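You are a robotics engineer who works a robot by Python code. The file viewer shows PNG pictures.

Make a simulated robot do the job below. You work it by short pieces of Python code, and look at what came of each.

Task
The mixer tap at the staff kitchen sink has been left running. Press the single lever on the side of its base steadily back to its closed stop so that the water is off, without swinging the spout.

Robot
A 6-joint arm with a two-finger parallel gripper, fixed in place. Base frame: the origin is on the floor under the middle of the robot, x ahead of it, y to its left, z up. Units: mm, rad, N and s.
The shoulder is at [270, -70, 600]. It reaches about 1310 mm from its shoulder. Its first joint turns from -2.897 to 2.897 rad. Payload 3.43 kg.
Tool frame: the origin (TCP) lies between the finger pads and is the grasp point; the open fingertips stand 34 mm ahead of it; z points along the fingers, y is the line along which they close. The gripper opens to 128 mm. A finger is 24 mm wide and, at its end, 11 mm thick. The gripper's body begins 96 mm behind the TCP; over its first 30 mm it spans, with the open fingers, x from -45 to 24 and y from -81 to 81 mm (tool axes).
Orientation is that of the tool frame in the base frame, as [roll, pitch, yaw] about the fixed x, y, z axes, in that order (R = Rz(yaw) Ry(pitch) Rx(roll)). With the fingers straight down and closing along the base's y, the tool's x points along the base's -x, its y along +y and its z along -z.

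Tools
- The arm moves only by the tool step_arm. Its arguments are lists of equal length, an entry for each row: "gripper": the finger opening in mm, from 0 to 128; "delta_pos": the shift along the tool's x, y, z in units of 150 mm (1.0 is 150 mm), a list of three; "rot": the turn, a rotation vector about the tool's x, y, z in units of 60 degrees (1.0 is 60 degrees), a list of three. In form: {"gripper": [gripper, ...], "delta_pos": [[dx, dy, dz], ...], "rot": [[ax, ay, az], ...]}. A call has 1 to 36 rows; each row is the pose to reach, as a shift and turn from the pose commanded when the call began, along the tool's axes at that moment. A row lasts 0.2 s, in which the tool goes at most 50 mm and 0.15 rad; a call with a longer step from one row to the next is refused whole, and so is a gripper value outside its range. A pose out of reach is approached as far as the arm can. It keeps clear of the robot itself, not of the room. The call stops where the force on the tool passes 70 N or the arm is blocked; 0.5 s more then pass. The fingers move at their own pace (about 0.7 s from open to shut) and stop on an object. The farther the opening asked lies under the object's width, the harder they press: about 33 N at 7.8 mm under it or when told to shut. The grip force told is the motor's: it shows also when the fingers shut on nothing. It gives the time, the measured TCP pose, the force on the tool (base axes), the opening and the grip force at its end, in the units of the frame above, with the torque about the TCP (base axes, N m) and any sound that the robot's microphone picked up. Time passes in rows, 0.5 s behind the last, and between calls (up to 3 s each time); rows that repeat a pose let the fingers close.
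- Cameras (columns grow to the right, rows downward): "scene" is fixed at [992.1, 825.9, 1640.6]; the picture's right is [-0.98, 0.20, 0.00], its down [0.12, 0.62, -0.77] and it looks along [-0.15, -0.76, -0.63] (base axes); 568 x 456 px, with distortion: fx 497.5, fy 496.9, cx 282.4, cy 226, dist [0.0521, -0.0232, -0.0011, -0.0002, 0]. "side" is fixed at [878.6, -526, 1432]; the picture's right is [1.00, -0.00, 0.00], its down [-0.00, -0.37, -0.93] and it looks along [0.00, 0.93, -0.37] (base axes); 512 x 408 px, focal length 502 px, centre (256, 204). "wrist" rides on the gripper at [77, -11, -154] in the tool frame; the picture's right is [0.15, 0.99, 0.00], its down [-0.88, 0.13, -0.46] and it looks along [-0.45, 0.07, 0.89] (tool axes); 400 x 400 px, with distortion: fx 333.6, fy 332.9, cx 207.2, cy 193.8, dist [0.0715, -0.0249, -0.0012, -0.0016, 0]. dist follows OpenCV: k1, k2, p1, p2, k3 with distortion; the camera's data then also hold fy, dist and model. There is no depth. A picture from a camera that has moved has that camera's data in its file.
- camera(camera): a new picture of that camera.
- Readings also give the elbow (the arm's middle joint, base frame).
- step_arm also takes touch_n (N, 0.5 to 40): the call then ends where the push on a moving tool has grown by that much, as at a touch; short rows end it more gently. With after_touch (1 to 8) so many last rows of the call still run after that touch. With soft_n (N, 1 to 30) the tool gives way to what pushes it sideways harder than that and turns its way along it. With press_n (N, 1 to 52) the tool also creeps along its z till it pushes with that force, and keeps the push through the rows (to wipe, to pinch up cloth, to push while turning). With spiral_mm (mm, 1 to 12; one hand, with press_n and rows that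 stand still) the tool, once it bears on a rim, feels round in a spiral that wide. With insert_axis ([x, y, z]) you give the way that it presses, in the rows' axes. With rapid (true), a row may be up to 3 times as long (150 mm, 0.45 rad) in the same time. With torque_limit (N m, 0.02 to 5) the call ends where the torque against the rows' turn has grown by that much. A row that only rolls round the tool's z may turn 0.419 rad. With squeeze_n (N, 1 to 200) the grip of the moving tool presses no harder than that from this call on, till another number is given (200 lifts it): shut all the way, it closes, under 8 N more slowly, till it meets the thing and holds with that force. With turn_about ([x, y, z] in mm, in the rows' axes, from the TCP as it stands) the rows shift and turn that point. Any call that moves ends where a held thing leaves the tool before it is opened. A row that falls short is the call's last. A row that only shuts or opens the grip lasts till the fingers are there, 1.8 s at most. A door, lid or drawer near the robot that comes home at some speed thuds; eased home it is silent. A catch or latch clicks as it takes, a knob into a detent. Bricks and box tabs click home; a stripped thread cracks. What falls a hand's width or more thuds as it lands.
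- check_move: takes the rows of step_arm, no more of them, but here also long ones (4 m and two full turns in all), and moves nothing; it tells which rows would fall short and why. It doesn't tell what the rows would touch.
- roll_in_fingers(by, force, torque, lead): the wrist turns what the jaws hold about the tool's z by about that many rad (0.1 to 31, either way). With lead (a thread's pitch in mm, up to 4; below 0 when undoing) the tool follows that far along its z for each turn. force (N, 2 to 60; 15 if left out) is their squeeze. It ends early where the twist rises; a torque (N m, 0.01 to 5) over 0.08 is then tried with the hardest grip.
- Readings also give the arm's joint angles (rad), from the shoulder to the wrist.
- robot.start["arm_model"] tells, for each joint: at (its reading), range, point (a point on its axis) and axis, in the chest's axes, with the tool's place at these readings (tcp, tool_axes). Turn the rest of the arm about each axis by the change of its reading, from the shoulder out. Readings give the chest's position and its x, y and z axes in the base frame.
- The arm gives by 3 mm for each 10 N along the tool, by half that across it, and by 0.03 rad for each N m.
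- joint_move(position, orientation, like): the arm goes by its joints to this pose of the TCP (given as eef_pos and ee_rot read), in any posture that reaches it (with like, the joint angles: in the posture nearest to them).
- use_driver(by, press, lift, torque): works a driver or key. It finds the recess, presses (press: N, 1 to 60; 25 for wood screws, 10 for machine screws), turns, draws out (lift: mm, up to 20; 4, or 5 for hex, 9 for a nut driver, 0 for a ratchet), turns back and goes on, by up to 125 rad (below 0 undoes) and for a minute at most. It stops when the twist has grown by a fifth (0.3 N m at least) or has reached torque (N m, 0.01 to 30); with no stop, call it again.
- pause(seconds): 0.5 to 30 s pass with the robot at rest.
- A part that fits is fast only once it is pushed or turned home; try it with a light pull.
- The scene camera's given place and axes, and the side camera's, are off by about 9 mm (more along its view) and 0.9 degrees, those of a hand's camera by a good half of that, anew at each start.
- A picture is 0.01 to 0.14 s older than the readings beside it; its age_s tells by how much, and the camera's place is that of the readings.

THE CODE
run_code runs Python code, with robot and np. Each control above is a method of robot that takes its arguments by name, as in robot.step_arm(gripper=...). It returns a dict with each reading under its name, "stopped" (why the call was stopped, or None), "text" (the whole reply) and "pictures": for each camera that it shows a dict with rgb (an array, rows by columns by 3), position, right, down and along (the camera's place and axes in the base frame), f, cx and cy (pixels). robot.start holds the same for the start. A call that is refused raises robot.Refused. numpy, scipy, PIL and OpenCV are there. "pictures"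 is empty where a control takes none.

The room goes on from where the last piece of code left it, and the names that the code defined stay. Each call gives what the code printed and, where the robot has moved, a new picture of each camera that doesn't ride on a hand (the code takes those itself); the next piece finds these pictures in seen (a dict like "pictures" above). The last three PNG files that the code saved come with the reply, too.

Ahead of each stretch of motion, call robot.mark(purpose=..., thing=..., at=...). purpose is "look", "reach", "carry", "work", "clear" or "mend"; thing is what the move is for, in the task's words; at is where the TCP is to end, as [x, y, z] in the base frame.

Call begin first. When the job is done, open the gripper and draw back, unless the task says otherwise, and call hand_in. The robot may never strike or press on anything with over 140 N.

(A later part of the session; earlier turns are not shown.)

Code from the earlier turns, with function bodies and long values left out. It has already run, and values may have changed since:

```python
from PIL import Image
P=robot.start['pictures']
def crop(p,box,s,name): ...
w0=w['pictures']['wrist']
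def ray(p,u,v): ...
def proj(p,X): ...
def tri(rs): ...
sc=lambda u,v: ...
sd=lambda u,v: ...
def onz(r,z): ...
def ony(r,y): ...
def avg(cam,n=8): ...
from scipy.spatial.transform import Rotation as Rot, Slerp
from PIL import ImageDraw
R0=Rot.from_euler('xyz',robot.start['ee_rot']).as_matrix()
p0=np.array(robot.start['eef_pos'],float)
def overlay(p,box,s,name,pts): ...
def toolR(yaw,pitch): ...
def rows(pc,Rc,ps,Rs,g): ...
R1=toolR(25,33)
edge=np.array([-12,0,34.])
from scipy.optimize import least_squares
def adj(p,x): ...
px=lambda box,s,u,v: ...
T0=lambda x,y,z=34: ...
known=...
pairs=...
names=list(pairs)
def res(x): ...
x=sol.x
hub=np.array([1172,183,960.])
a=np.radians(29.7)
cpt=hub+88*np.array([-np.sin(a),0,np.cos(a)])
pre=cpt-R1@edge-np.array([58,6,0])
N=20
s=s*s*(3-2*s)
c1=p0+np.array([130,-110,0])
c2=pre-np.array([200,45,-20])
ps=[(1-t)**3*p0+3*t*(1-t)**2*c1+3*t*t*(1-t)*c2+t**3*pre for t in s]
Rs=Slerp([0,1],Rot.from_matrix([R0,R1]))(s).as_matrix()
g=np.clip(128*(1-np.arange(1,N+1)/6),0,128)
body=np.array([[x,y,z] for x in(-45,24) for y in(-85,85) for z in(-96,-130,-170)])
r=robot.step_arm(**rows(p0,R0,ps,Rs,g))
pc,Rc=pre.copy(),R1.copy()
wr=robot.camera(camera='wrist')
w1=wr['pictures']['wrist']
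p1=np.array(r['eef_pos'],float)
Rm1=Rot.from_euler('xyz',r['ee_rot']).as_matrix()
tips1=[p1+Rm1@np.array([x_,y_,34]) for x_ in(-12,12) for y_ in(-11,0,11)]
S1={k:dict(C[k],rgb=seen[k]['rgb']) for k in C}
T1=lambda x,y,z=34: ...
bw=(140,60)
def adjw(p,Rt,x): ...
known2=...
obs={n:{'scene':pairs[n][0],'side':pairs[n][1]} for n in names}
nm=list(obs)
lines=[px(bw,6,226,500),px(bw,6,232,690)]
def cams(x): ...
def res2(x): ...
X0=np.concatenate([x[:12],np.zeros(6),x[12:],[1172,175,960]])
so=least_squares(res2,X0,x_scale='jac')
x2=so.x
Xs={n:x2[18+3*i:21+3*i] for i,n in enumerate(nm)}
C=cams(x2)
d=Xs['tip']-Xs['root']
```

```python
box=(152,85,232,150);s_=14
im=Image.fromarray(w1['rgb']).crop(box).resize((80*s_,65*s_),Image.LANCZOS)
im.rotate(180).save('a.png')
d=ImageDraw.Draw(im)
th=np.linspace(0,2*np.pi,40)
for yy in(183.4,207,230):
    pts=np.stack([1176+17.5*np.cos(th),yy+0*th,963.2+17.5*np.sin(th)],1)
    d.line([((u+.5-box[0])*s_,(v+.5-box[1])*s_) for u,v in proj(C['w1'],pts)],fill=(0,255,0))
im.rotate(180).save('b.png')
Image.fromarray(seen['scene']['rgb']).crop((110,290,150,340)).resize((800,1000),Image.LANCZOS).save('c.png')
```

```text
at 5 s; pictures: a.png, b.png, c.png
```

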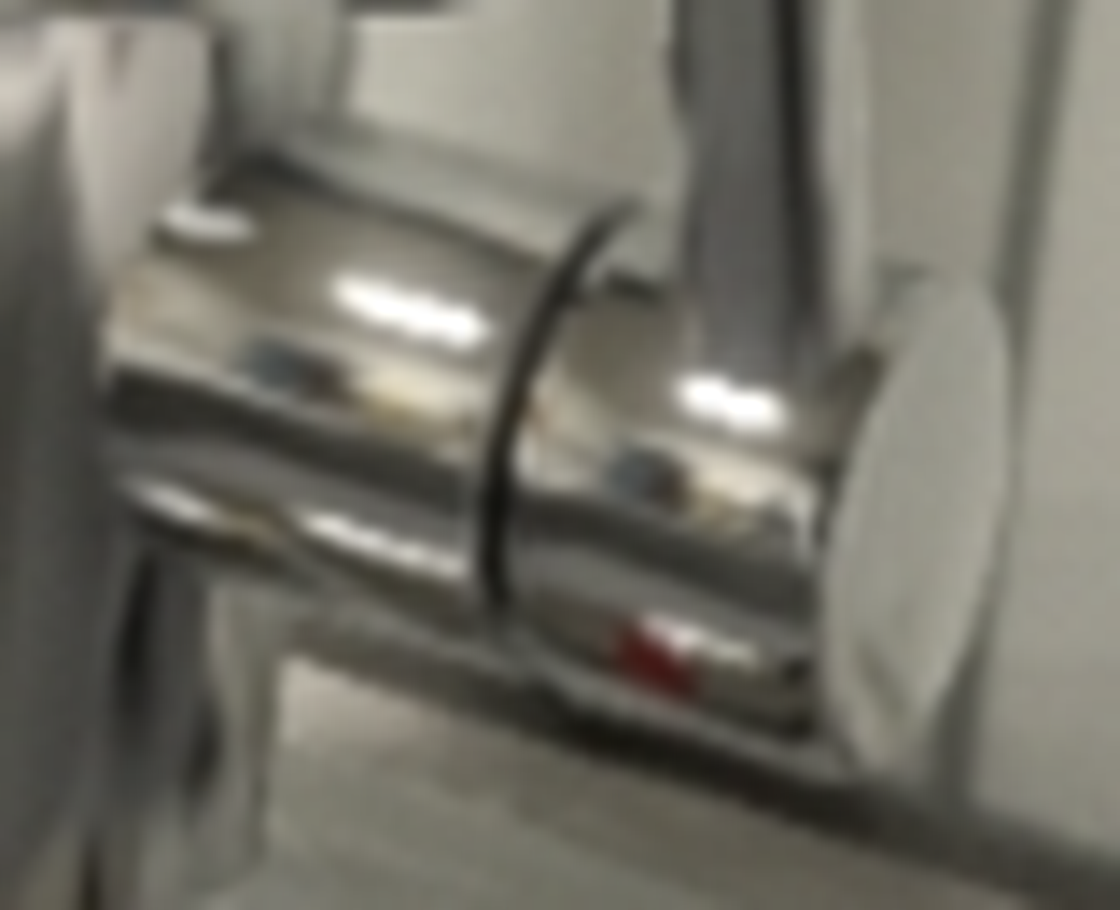

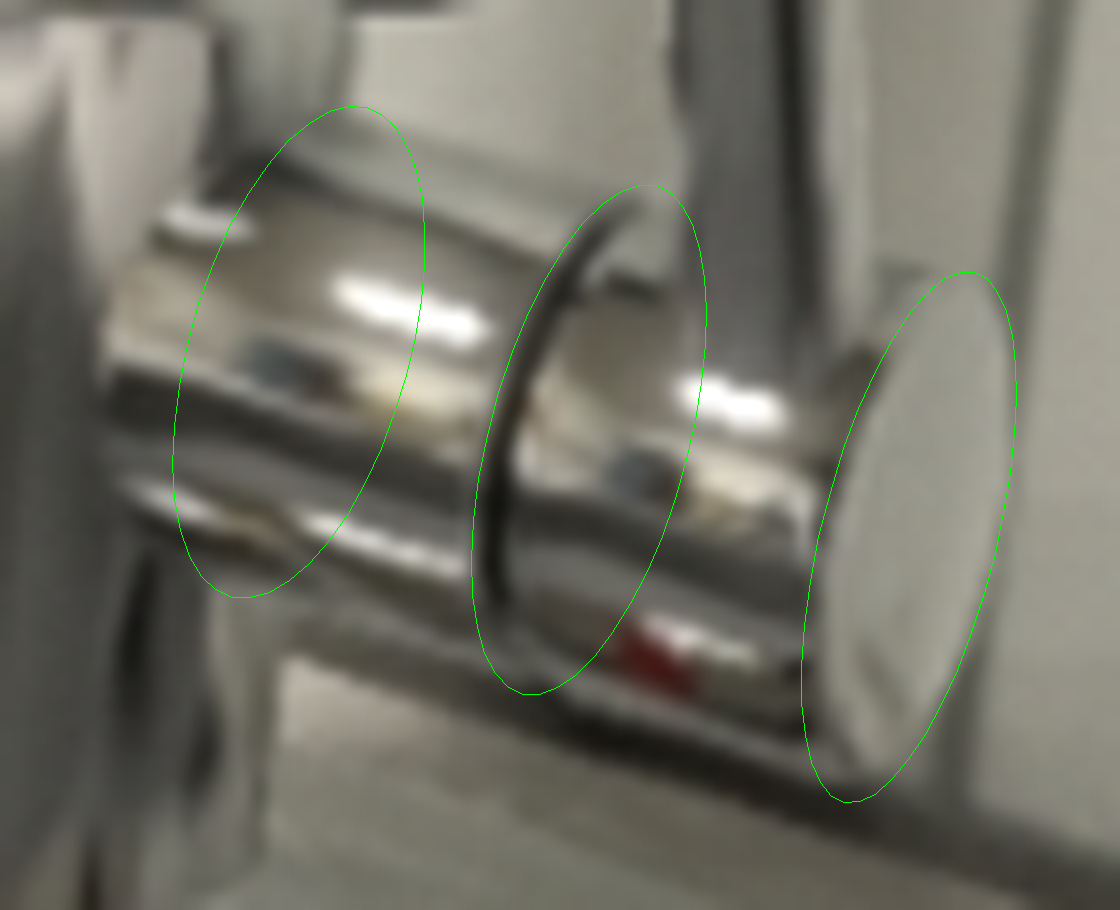

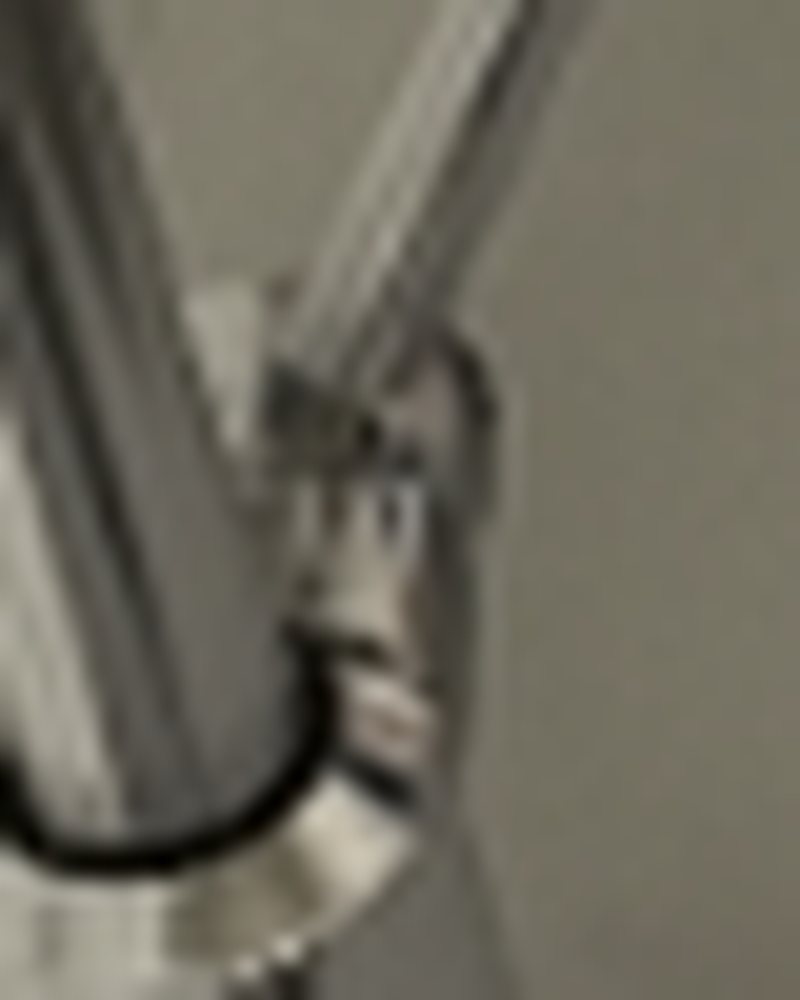

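```python
e0=T1(-12,0)
def arc(deg,rad=88):
    a=np.radians(deg)
    return np.array([1176,185,963.])+rad*np.array([-np.sin(a),0,np.cos(a)])-5.5*np.array([np.cos(a),0,np.sin(a)])
eA=arc(30)
b1=e0+np.array([20,5,-4]);b2=eA-np.array([18,0,8])
es=[(1-t)**3*e0+3*t*(1-t)**2*b1+3*t*t*(1-t)*b2+t**3*eA for t in np.linspace(0,1,14)[1:]]
degs=list(np.arange(27.4,6,-2.6))+[4.6,3.0]+list(np.arange(1.7,-5.5,-1.2))
es+=[arc(d_) for d_ in degs]
ps=[pc+(e-e0) for e in es]
print(len(ps),np.linalg.norm(np.diff([pc]+ps,axis=0),axis=1))
robot.mark(purpose='work',thing='the mixer tap lever',at=(pc+arc(0)-e0).tolist())
r=robot.step_arm(**rows(pc,Rc,ps,[Rc]*len(ps),[0]*len(ps)),touch_n=14)
print(r['text'],r['stopped'])
p2=np.array(r['eef_pos'],float);Rm2=Rot.from_euler('xyz',r['ee_rot']).as_matrix()
print('edge',p2+Rm2@edge,'last cmd',ps[-1])
w2=robot.camera(camera='wrist')['pictures']['wrist']
crop(w2,(0,0,400,400),2,'c.png')
crop(robot.camera(camera='scene')['pictures']['scene'],(80,250,180,380),8,'a.png')
crop(robot.camera(camera='side')['pictures']['side'],(370,230,470,340),8,'b.png')
```

```text
30 [4.86 4.86 4.85 4.82 4.78 4.71 4.64 4.56 4.49 4.43 4.4  4.41 4.48 4.
 4.   4.   4.   4.   4.   4.   4.   4.   3.08 2.46 2.   1.85 1.85 1.85
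 1.85 1.85]
time_s: 11.4
eef_pos: [1137.9, 169.9, 1057.8]
ee_rot: [3.138, 0.993, -2.709]
wrist_force: [-3.7, -3.1, 1.1]
ft_torque: [-0.01, 0.01, -0.08]
finger_gap: 0.0
grip_force: 25.8
joint angles: [-0.22, 0.288, 0.0, 1.248, 0.305, 0.646, -0.365]
elbow: [471.6, -26.3, 1133.3]
joints allow a turn about the tool's z of: [3.316, -2.618]
chest position: [271.4, 0.5, 598.4]
chest axes: [[1.0, -0.0001, -0.0017], [0.0001, 1.0, 0.0004], [0.0017, -0.0004, 1.0]]
stopped in row 30: the force on the tool changed by as much as was asked; the commanded pose now lies on the row's line, as far along as the tool got stopped in row 30: the force on the tool changed by as much as was asked; the commanded pose now lies on the row's line, as far along as the tool got
edge [1169.66  184.7  1049.28] last cmd [1146.88  170.89 1056.14]
at 11 s; pictures: scene, side, c.png, a.png, b.png
```

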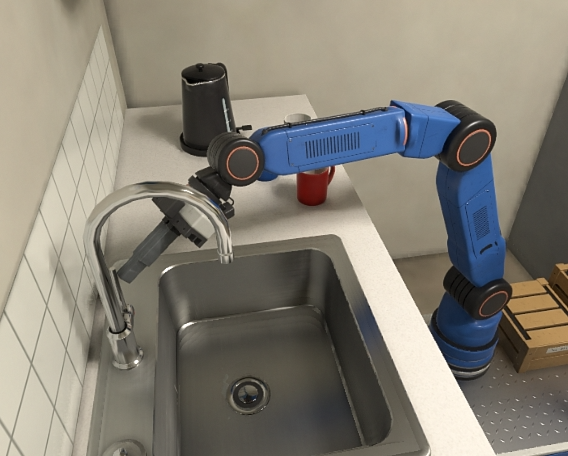

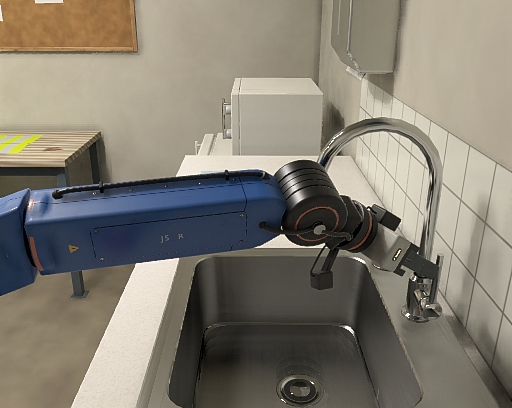

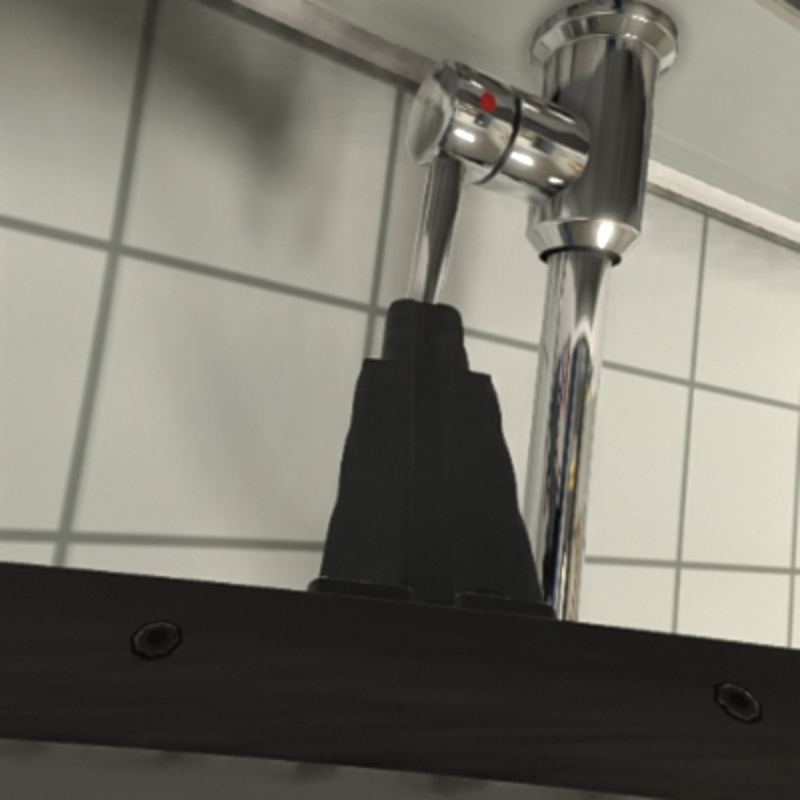

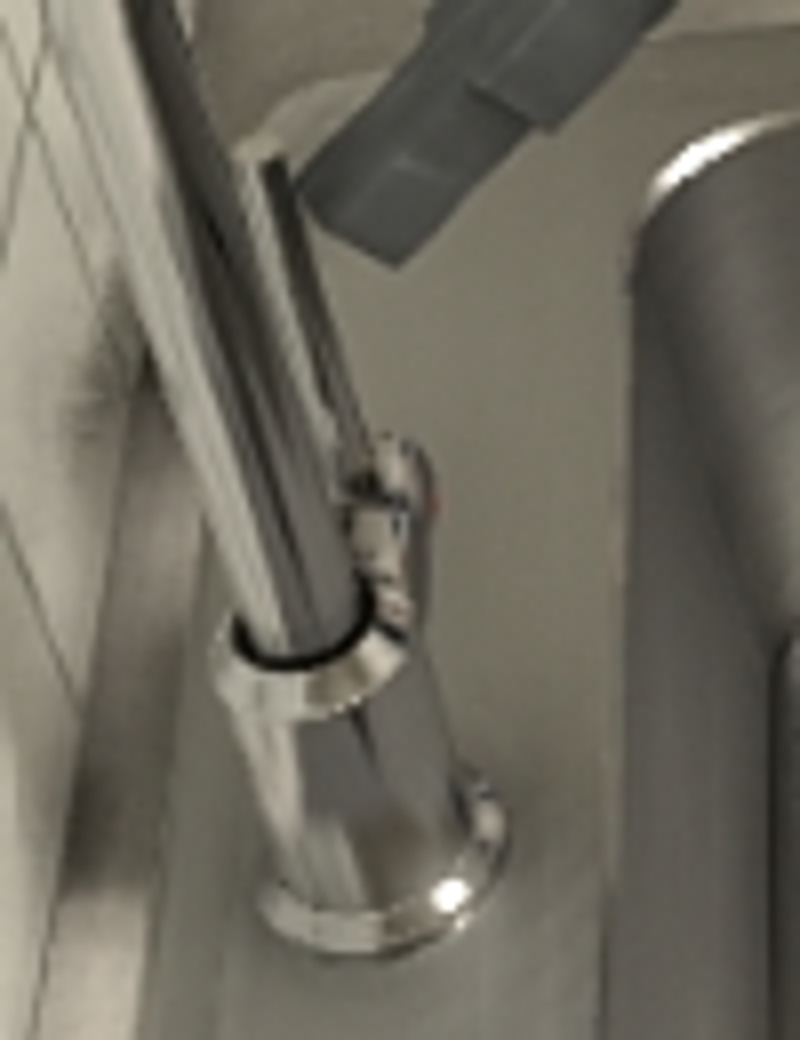

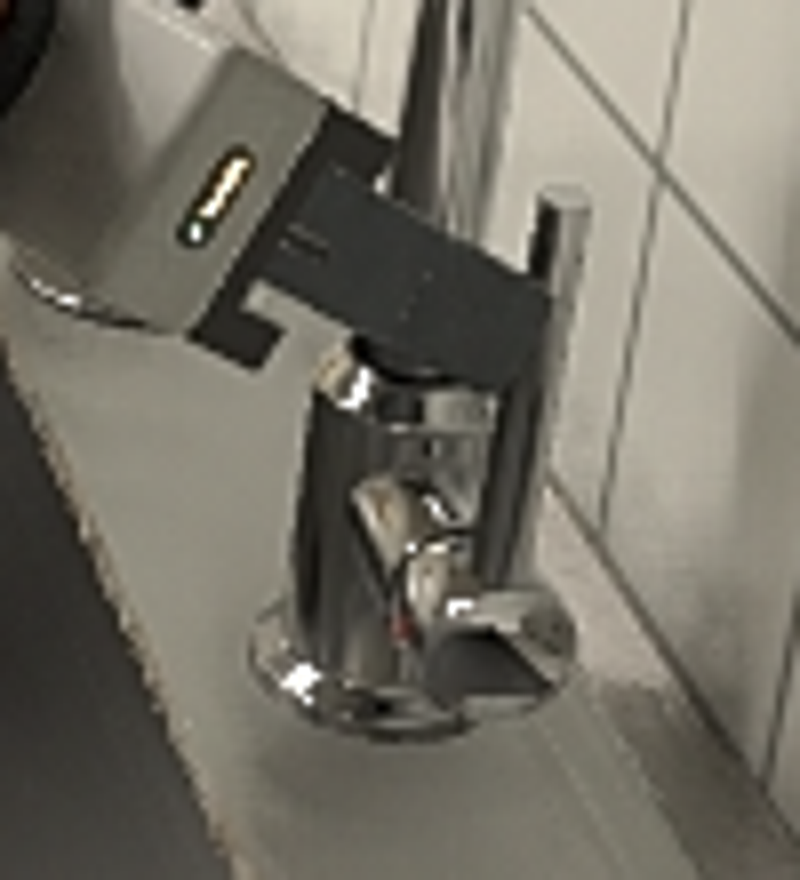

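```python
tip2,e_=tri([ray(C['scene'],*px((80,250),8,262,148)),ray(C['side'],*px((370,230),8,565,198))])
ang=np.degrees(np.arctan2(1176-tip2[0],tip2[2]-963));print(tip2,e_,'lean',ang)
if abs(ang)<1.5:
    N=10;s=np.linspace(0,1,N+1)[1:];s=s*s*(3-2*s)
    D=np.array([-220,-95,60.])
    ps=[p2+D*t for t in s]
    g=[0,0,0,32,64,96,128,128,128,128]
    robot.mark(purpose='clear',thing='the mixer tap lever',at=ps[-1].tolist())
    r=robot.step_arm(**rows(p2,Rc,ps,[Rc]*N,g))
    print(r['text'])
    f={c:robot.camera(camera=c)['pictures'][c] for c in('scene','side','wrist')}
    for c,box,n in(('scene',(60,160,290,430),'a.png'),('side',(270,100,480,408),'b.png')):
        A=np.hstack([P[c]['rgb'][box[1]:box[3],box[0]:box[2]],f[c]['rgb'][box[1]:box[3],box[0]:box[2]]])
        Image.fromarray(A).resize((A.shape[1]*3,A.shape[0]*3),Image.BICUBIC).save(n)
    crop(f['side'],(370,230,470,340),8,'c.png')
```

```text
[1174.15  183.21 1068.06] [array([-0.4,  0.1, -0.2]), array([ 0.4, -0.1,  0.2])] lean 1.0090731854057384
time_s: 13.8
eef_pos: [917.9, 76.6, 1118.1]
ee_rot: [-3.135, 0.997, -2.7]
wrist_force: [0.7, -0.6, -0.1]
ft_torque: [-0.01, -0.01, -0.02]
finger_gap: 127.9
grip_force: 0.1
joint angles: [-0.127, -0.12, 0.0, 1.611, 0.396, 0.714, -0.482]
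elbow: [250.3, -73.0, 1173.3]
joints allow a turn about the tool's z of: [3.491, -2.443]
chest position: [271.2, 0.4, 598.5]
chest axes: [[1.0, 0.0, -0.0014], [0.0, 1.0, 0.0006], [0.0014, -0.0006, 1.0]]
at 14 s; pictures: scene, side, a.png, b.png, c.png
```

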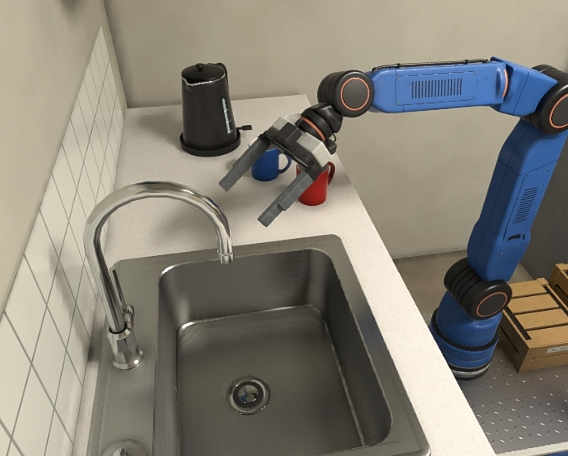

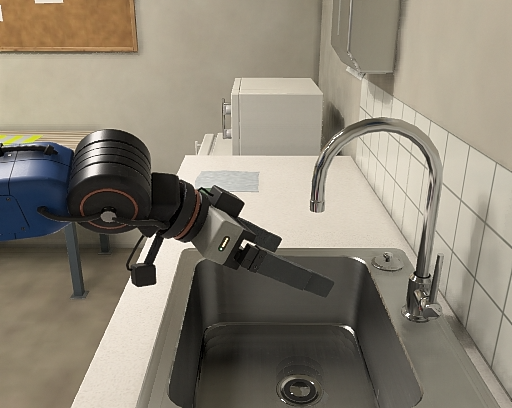

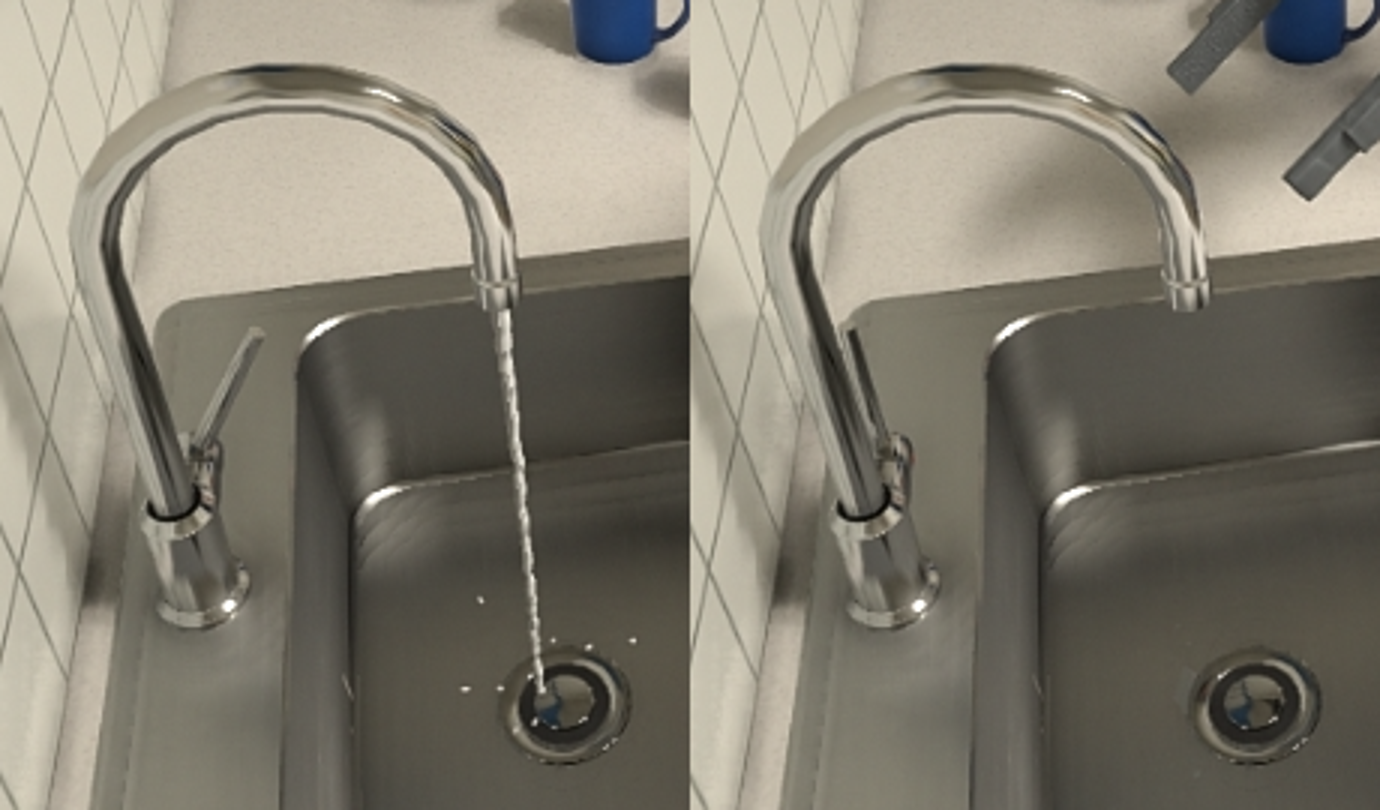

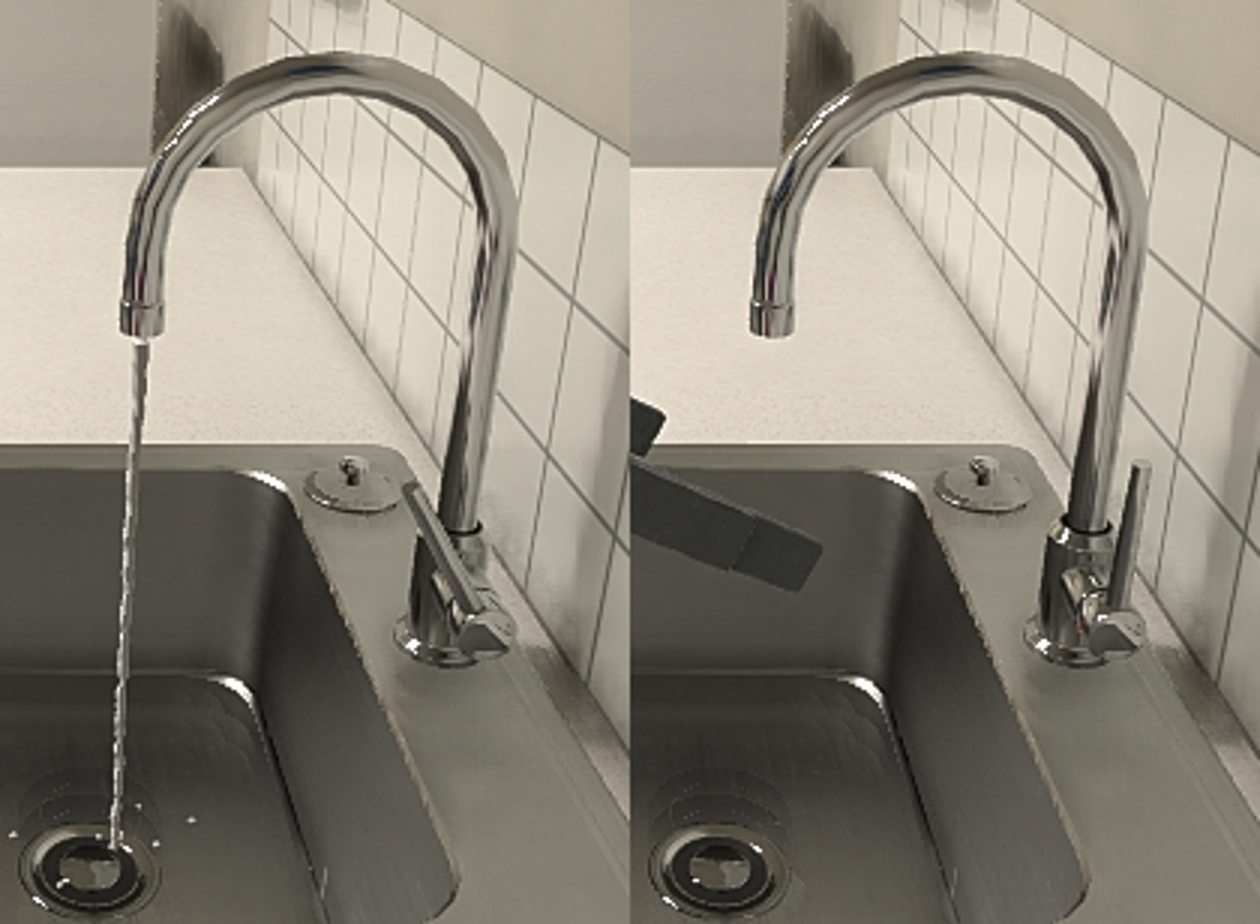

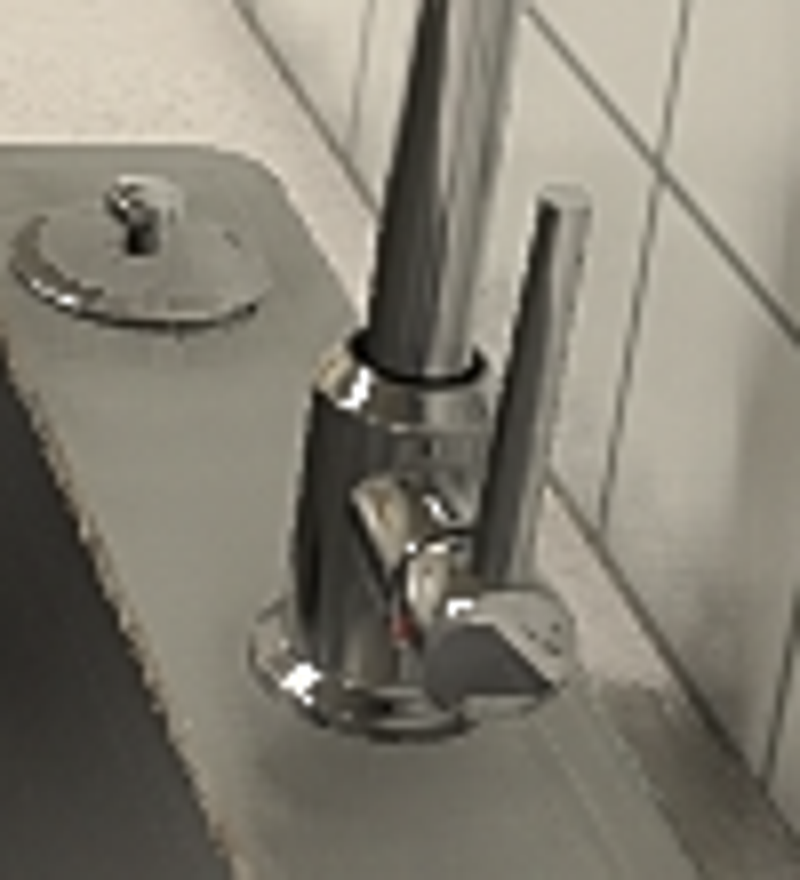

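```python
t=ony(ray(C['side'],*px((370,230),8,565,198)),184);ro=ony(ray(C['side'],*px((370,230),8,502,585)),192);cp=ony(ray(C['side'],*px((370,230),8,500,652)),183)
print(t,ro,cp,np.degrees(np.arctan2(ro[0]-t[0],t[2]-ro[2])))
ims=[robot.camera(camera='side')['pictures']['side']['rgb'][190:408,280:345] for _ in range(4)]
A=np.hstack(ims);Image.fromarray(A).resize((A.shape[1]*4,A.shape[0]*4),Image.BICUBIC).save('a.png')
crop(robot.camera(camera='wrist')['pictures']['wrist'],(0,0,400,400),2,'b.png')
```

```text
[1174.85  184.   1067.79] [1177.64  192.    973.96] [1175.65  183.    963.62] 1.7023079026774983
at 14 s; pictures: a.png, b.png
```

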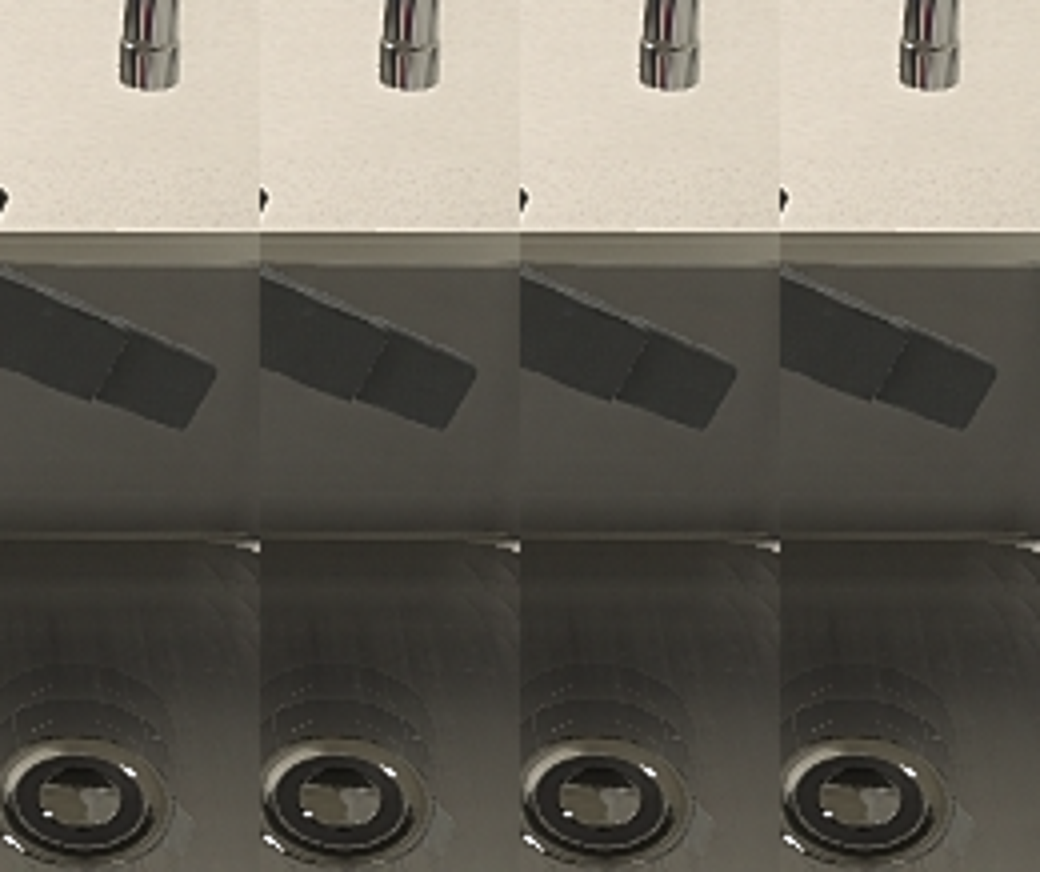

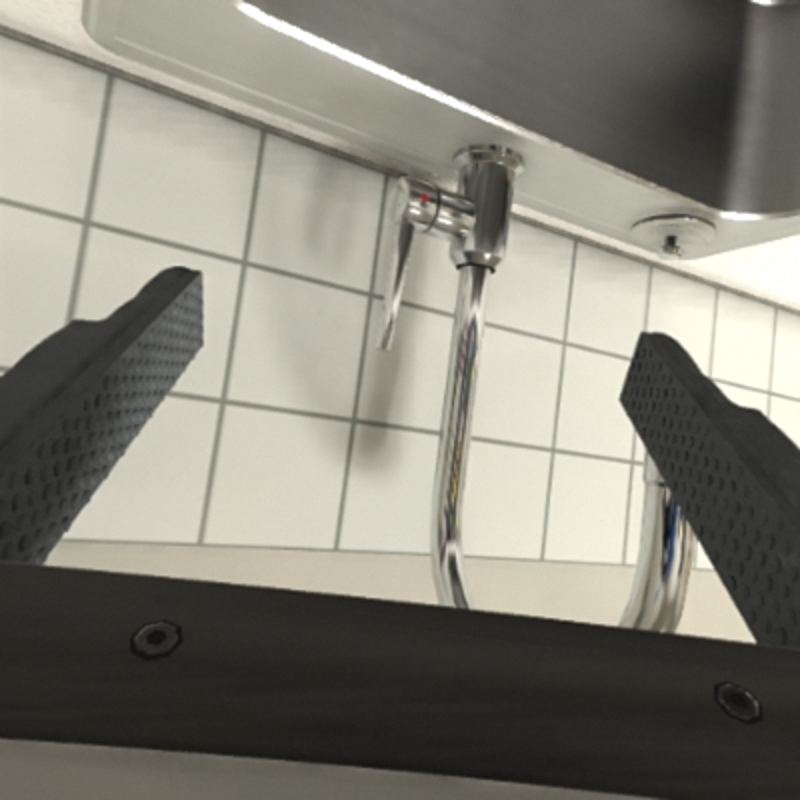

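Request:
hand_in()

```text
Handed in.
```

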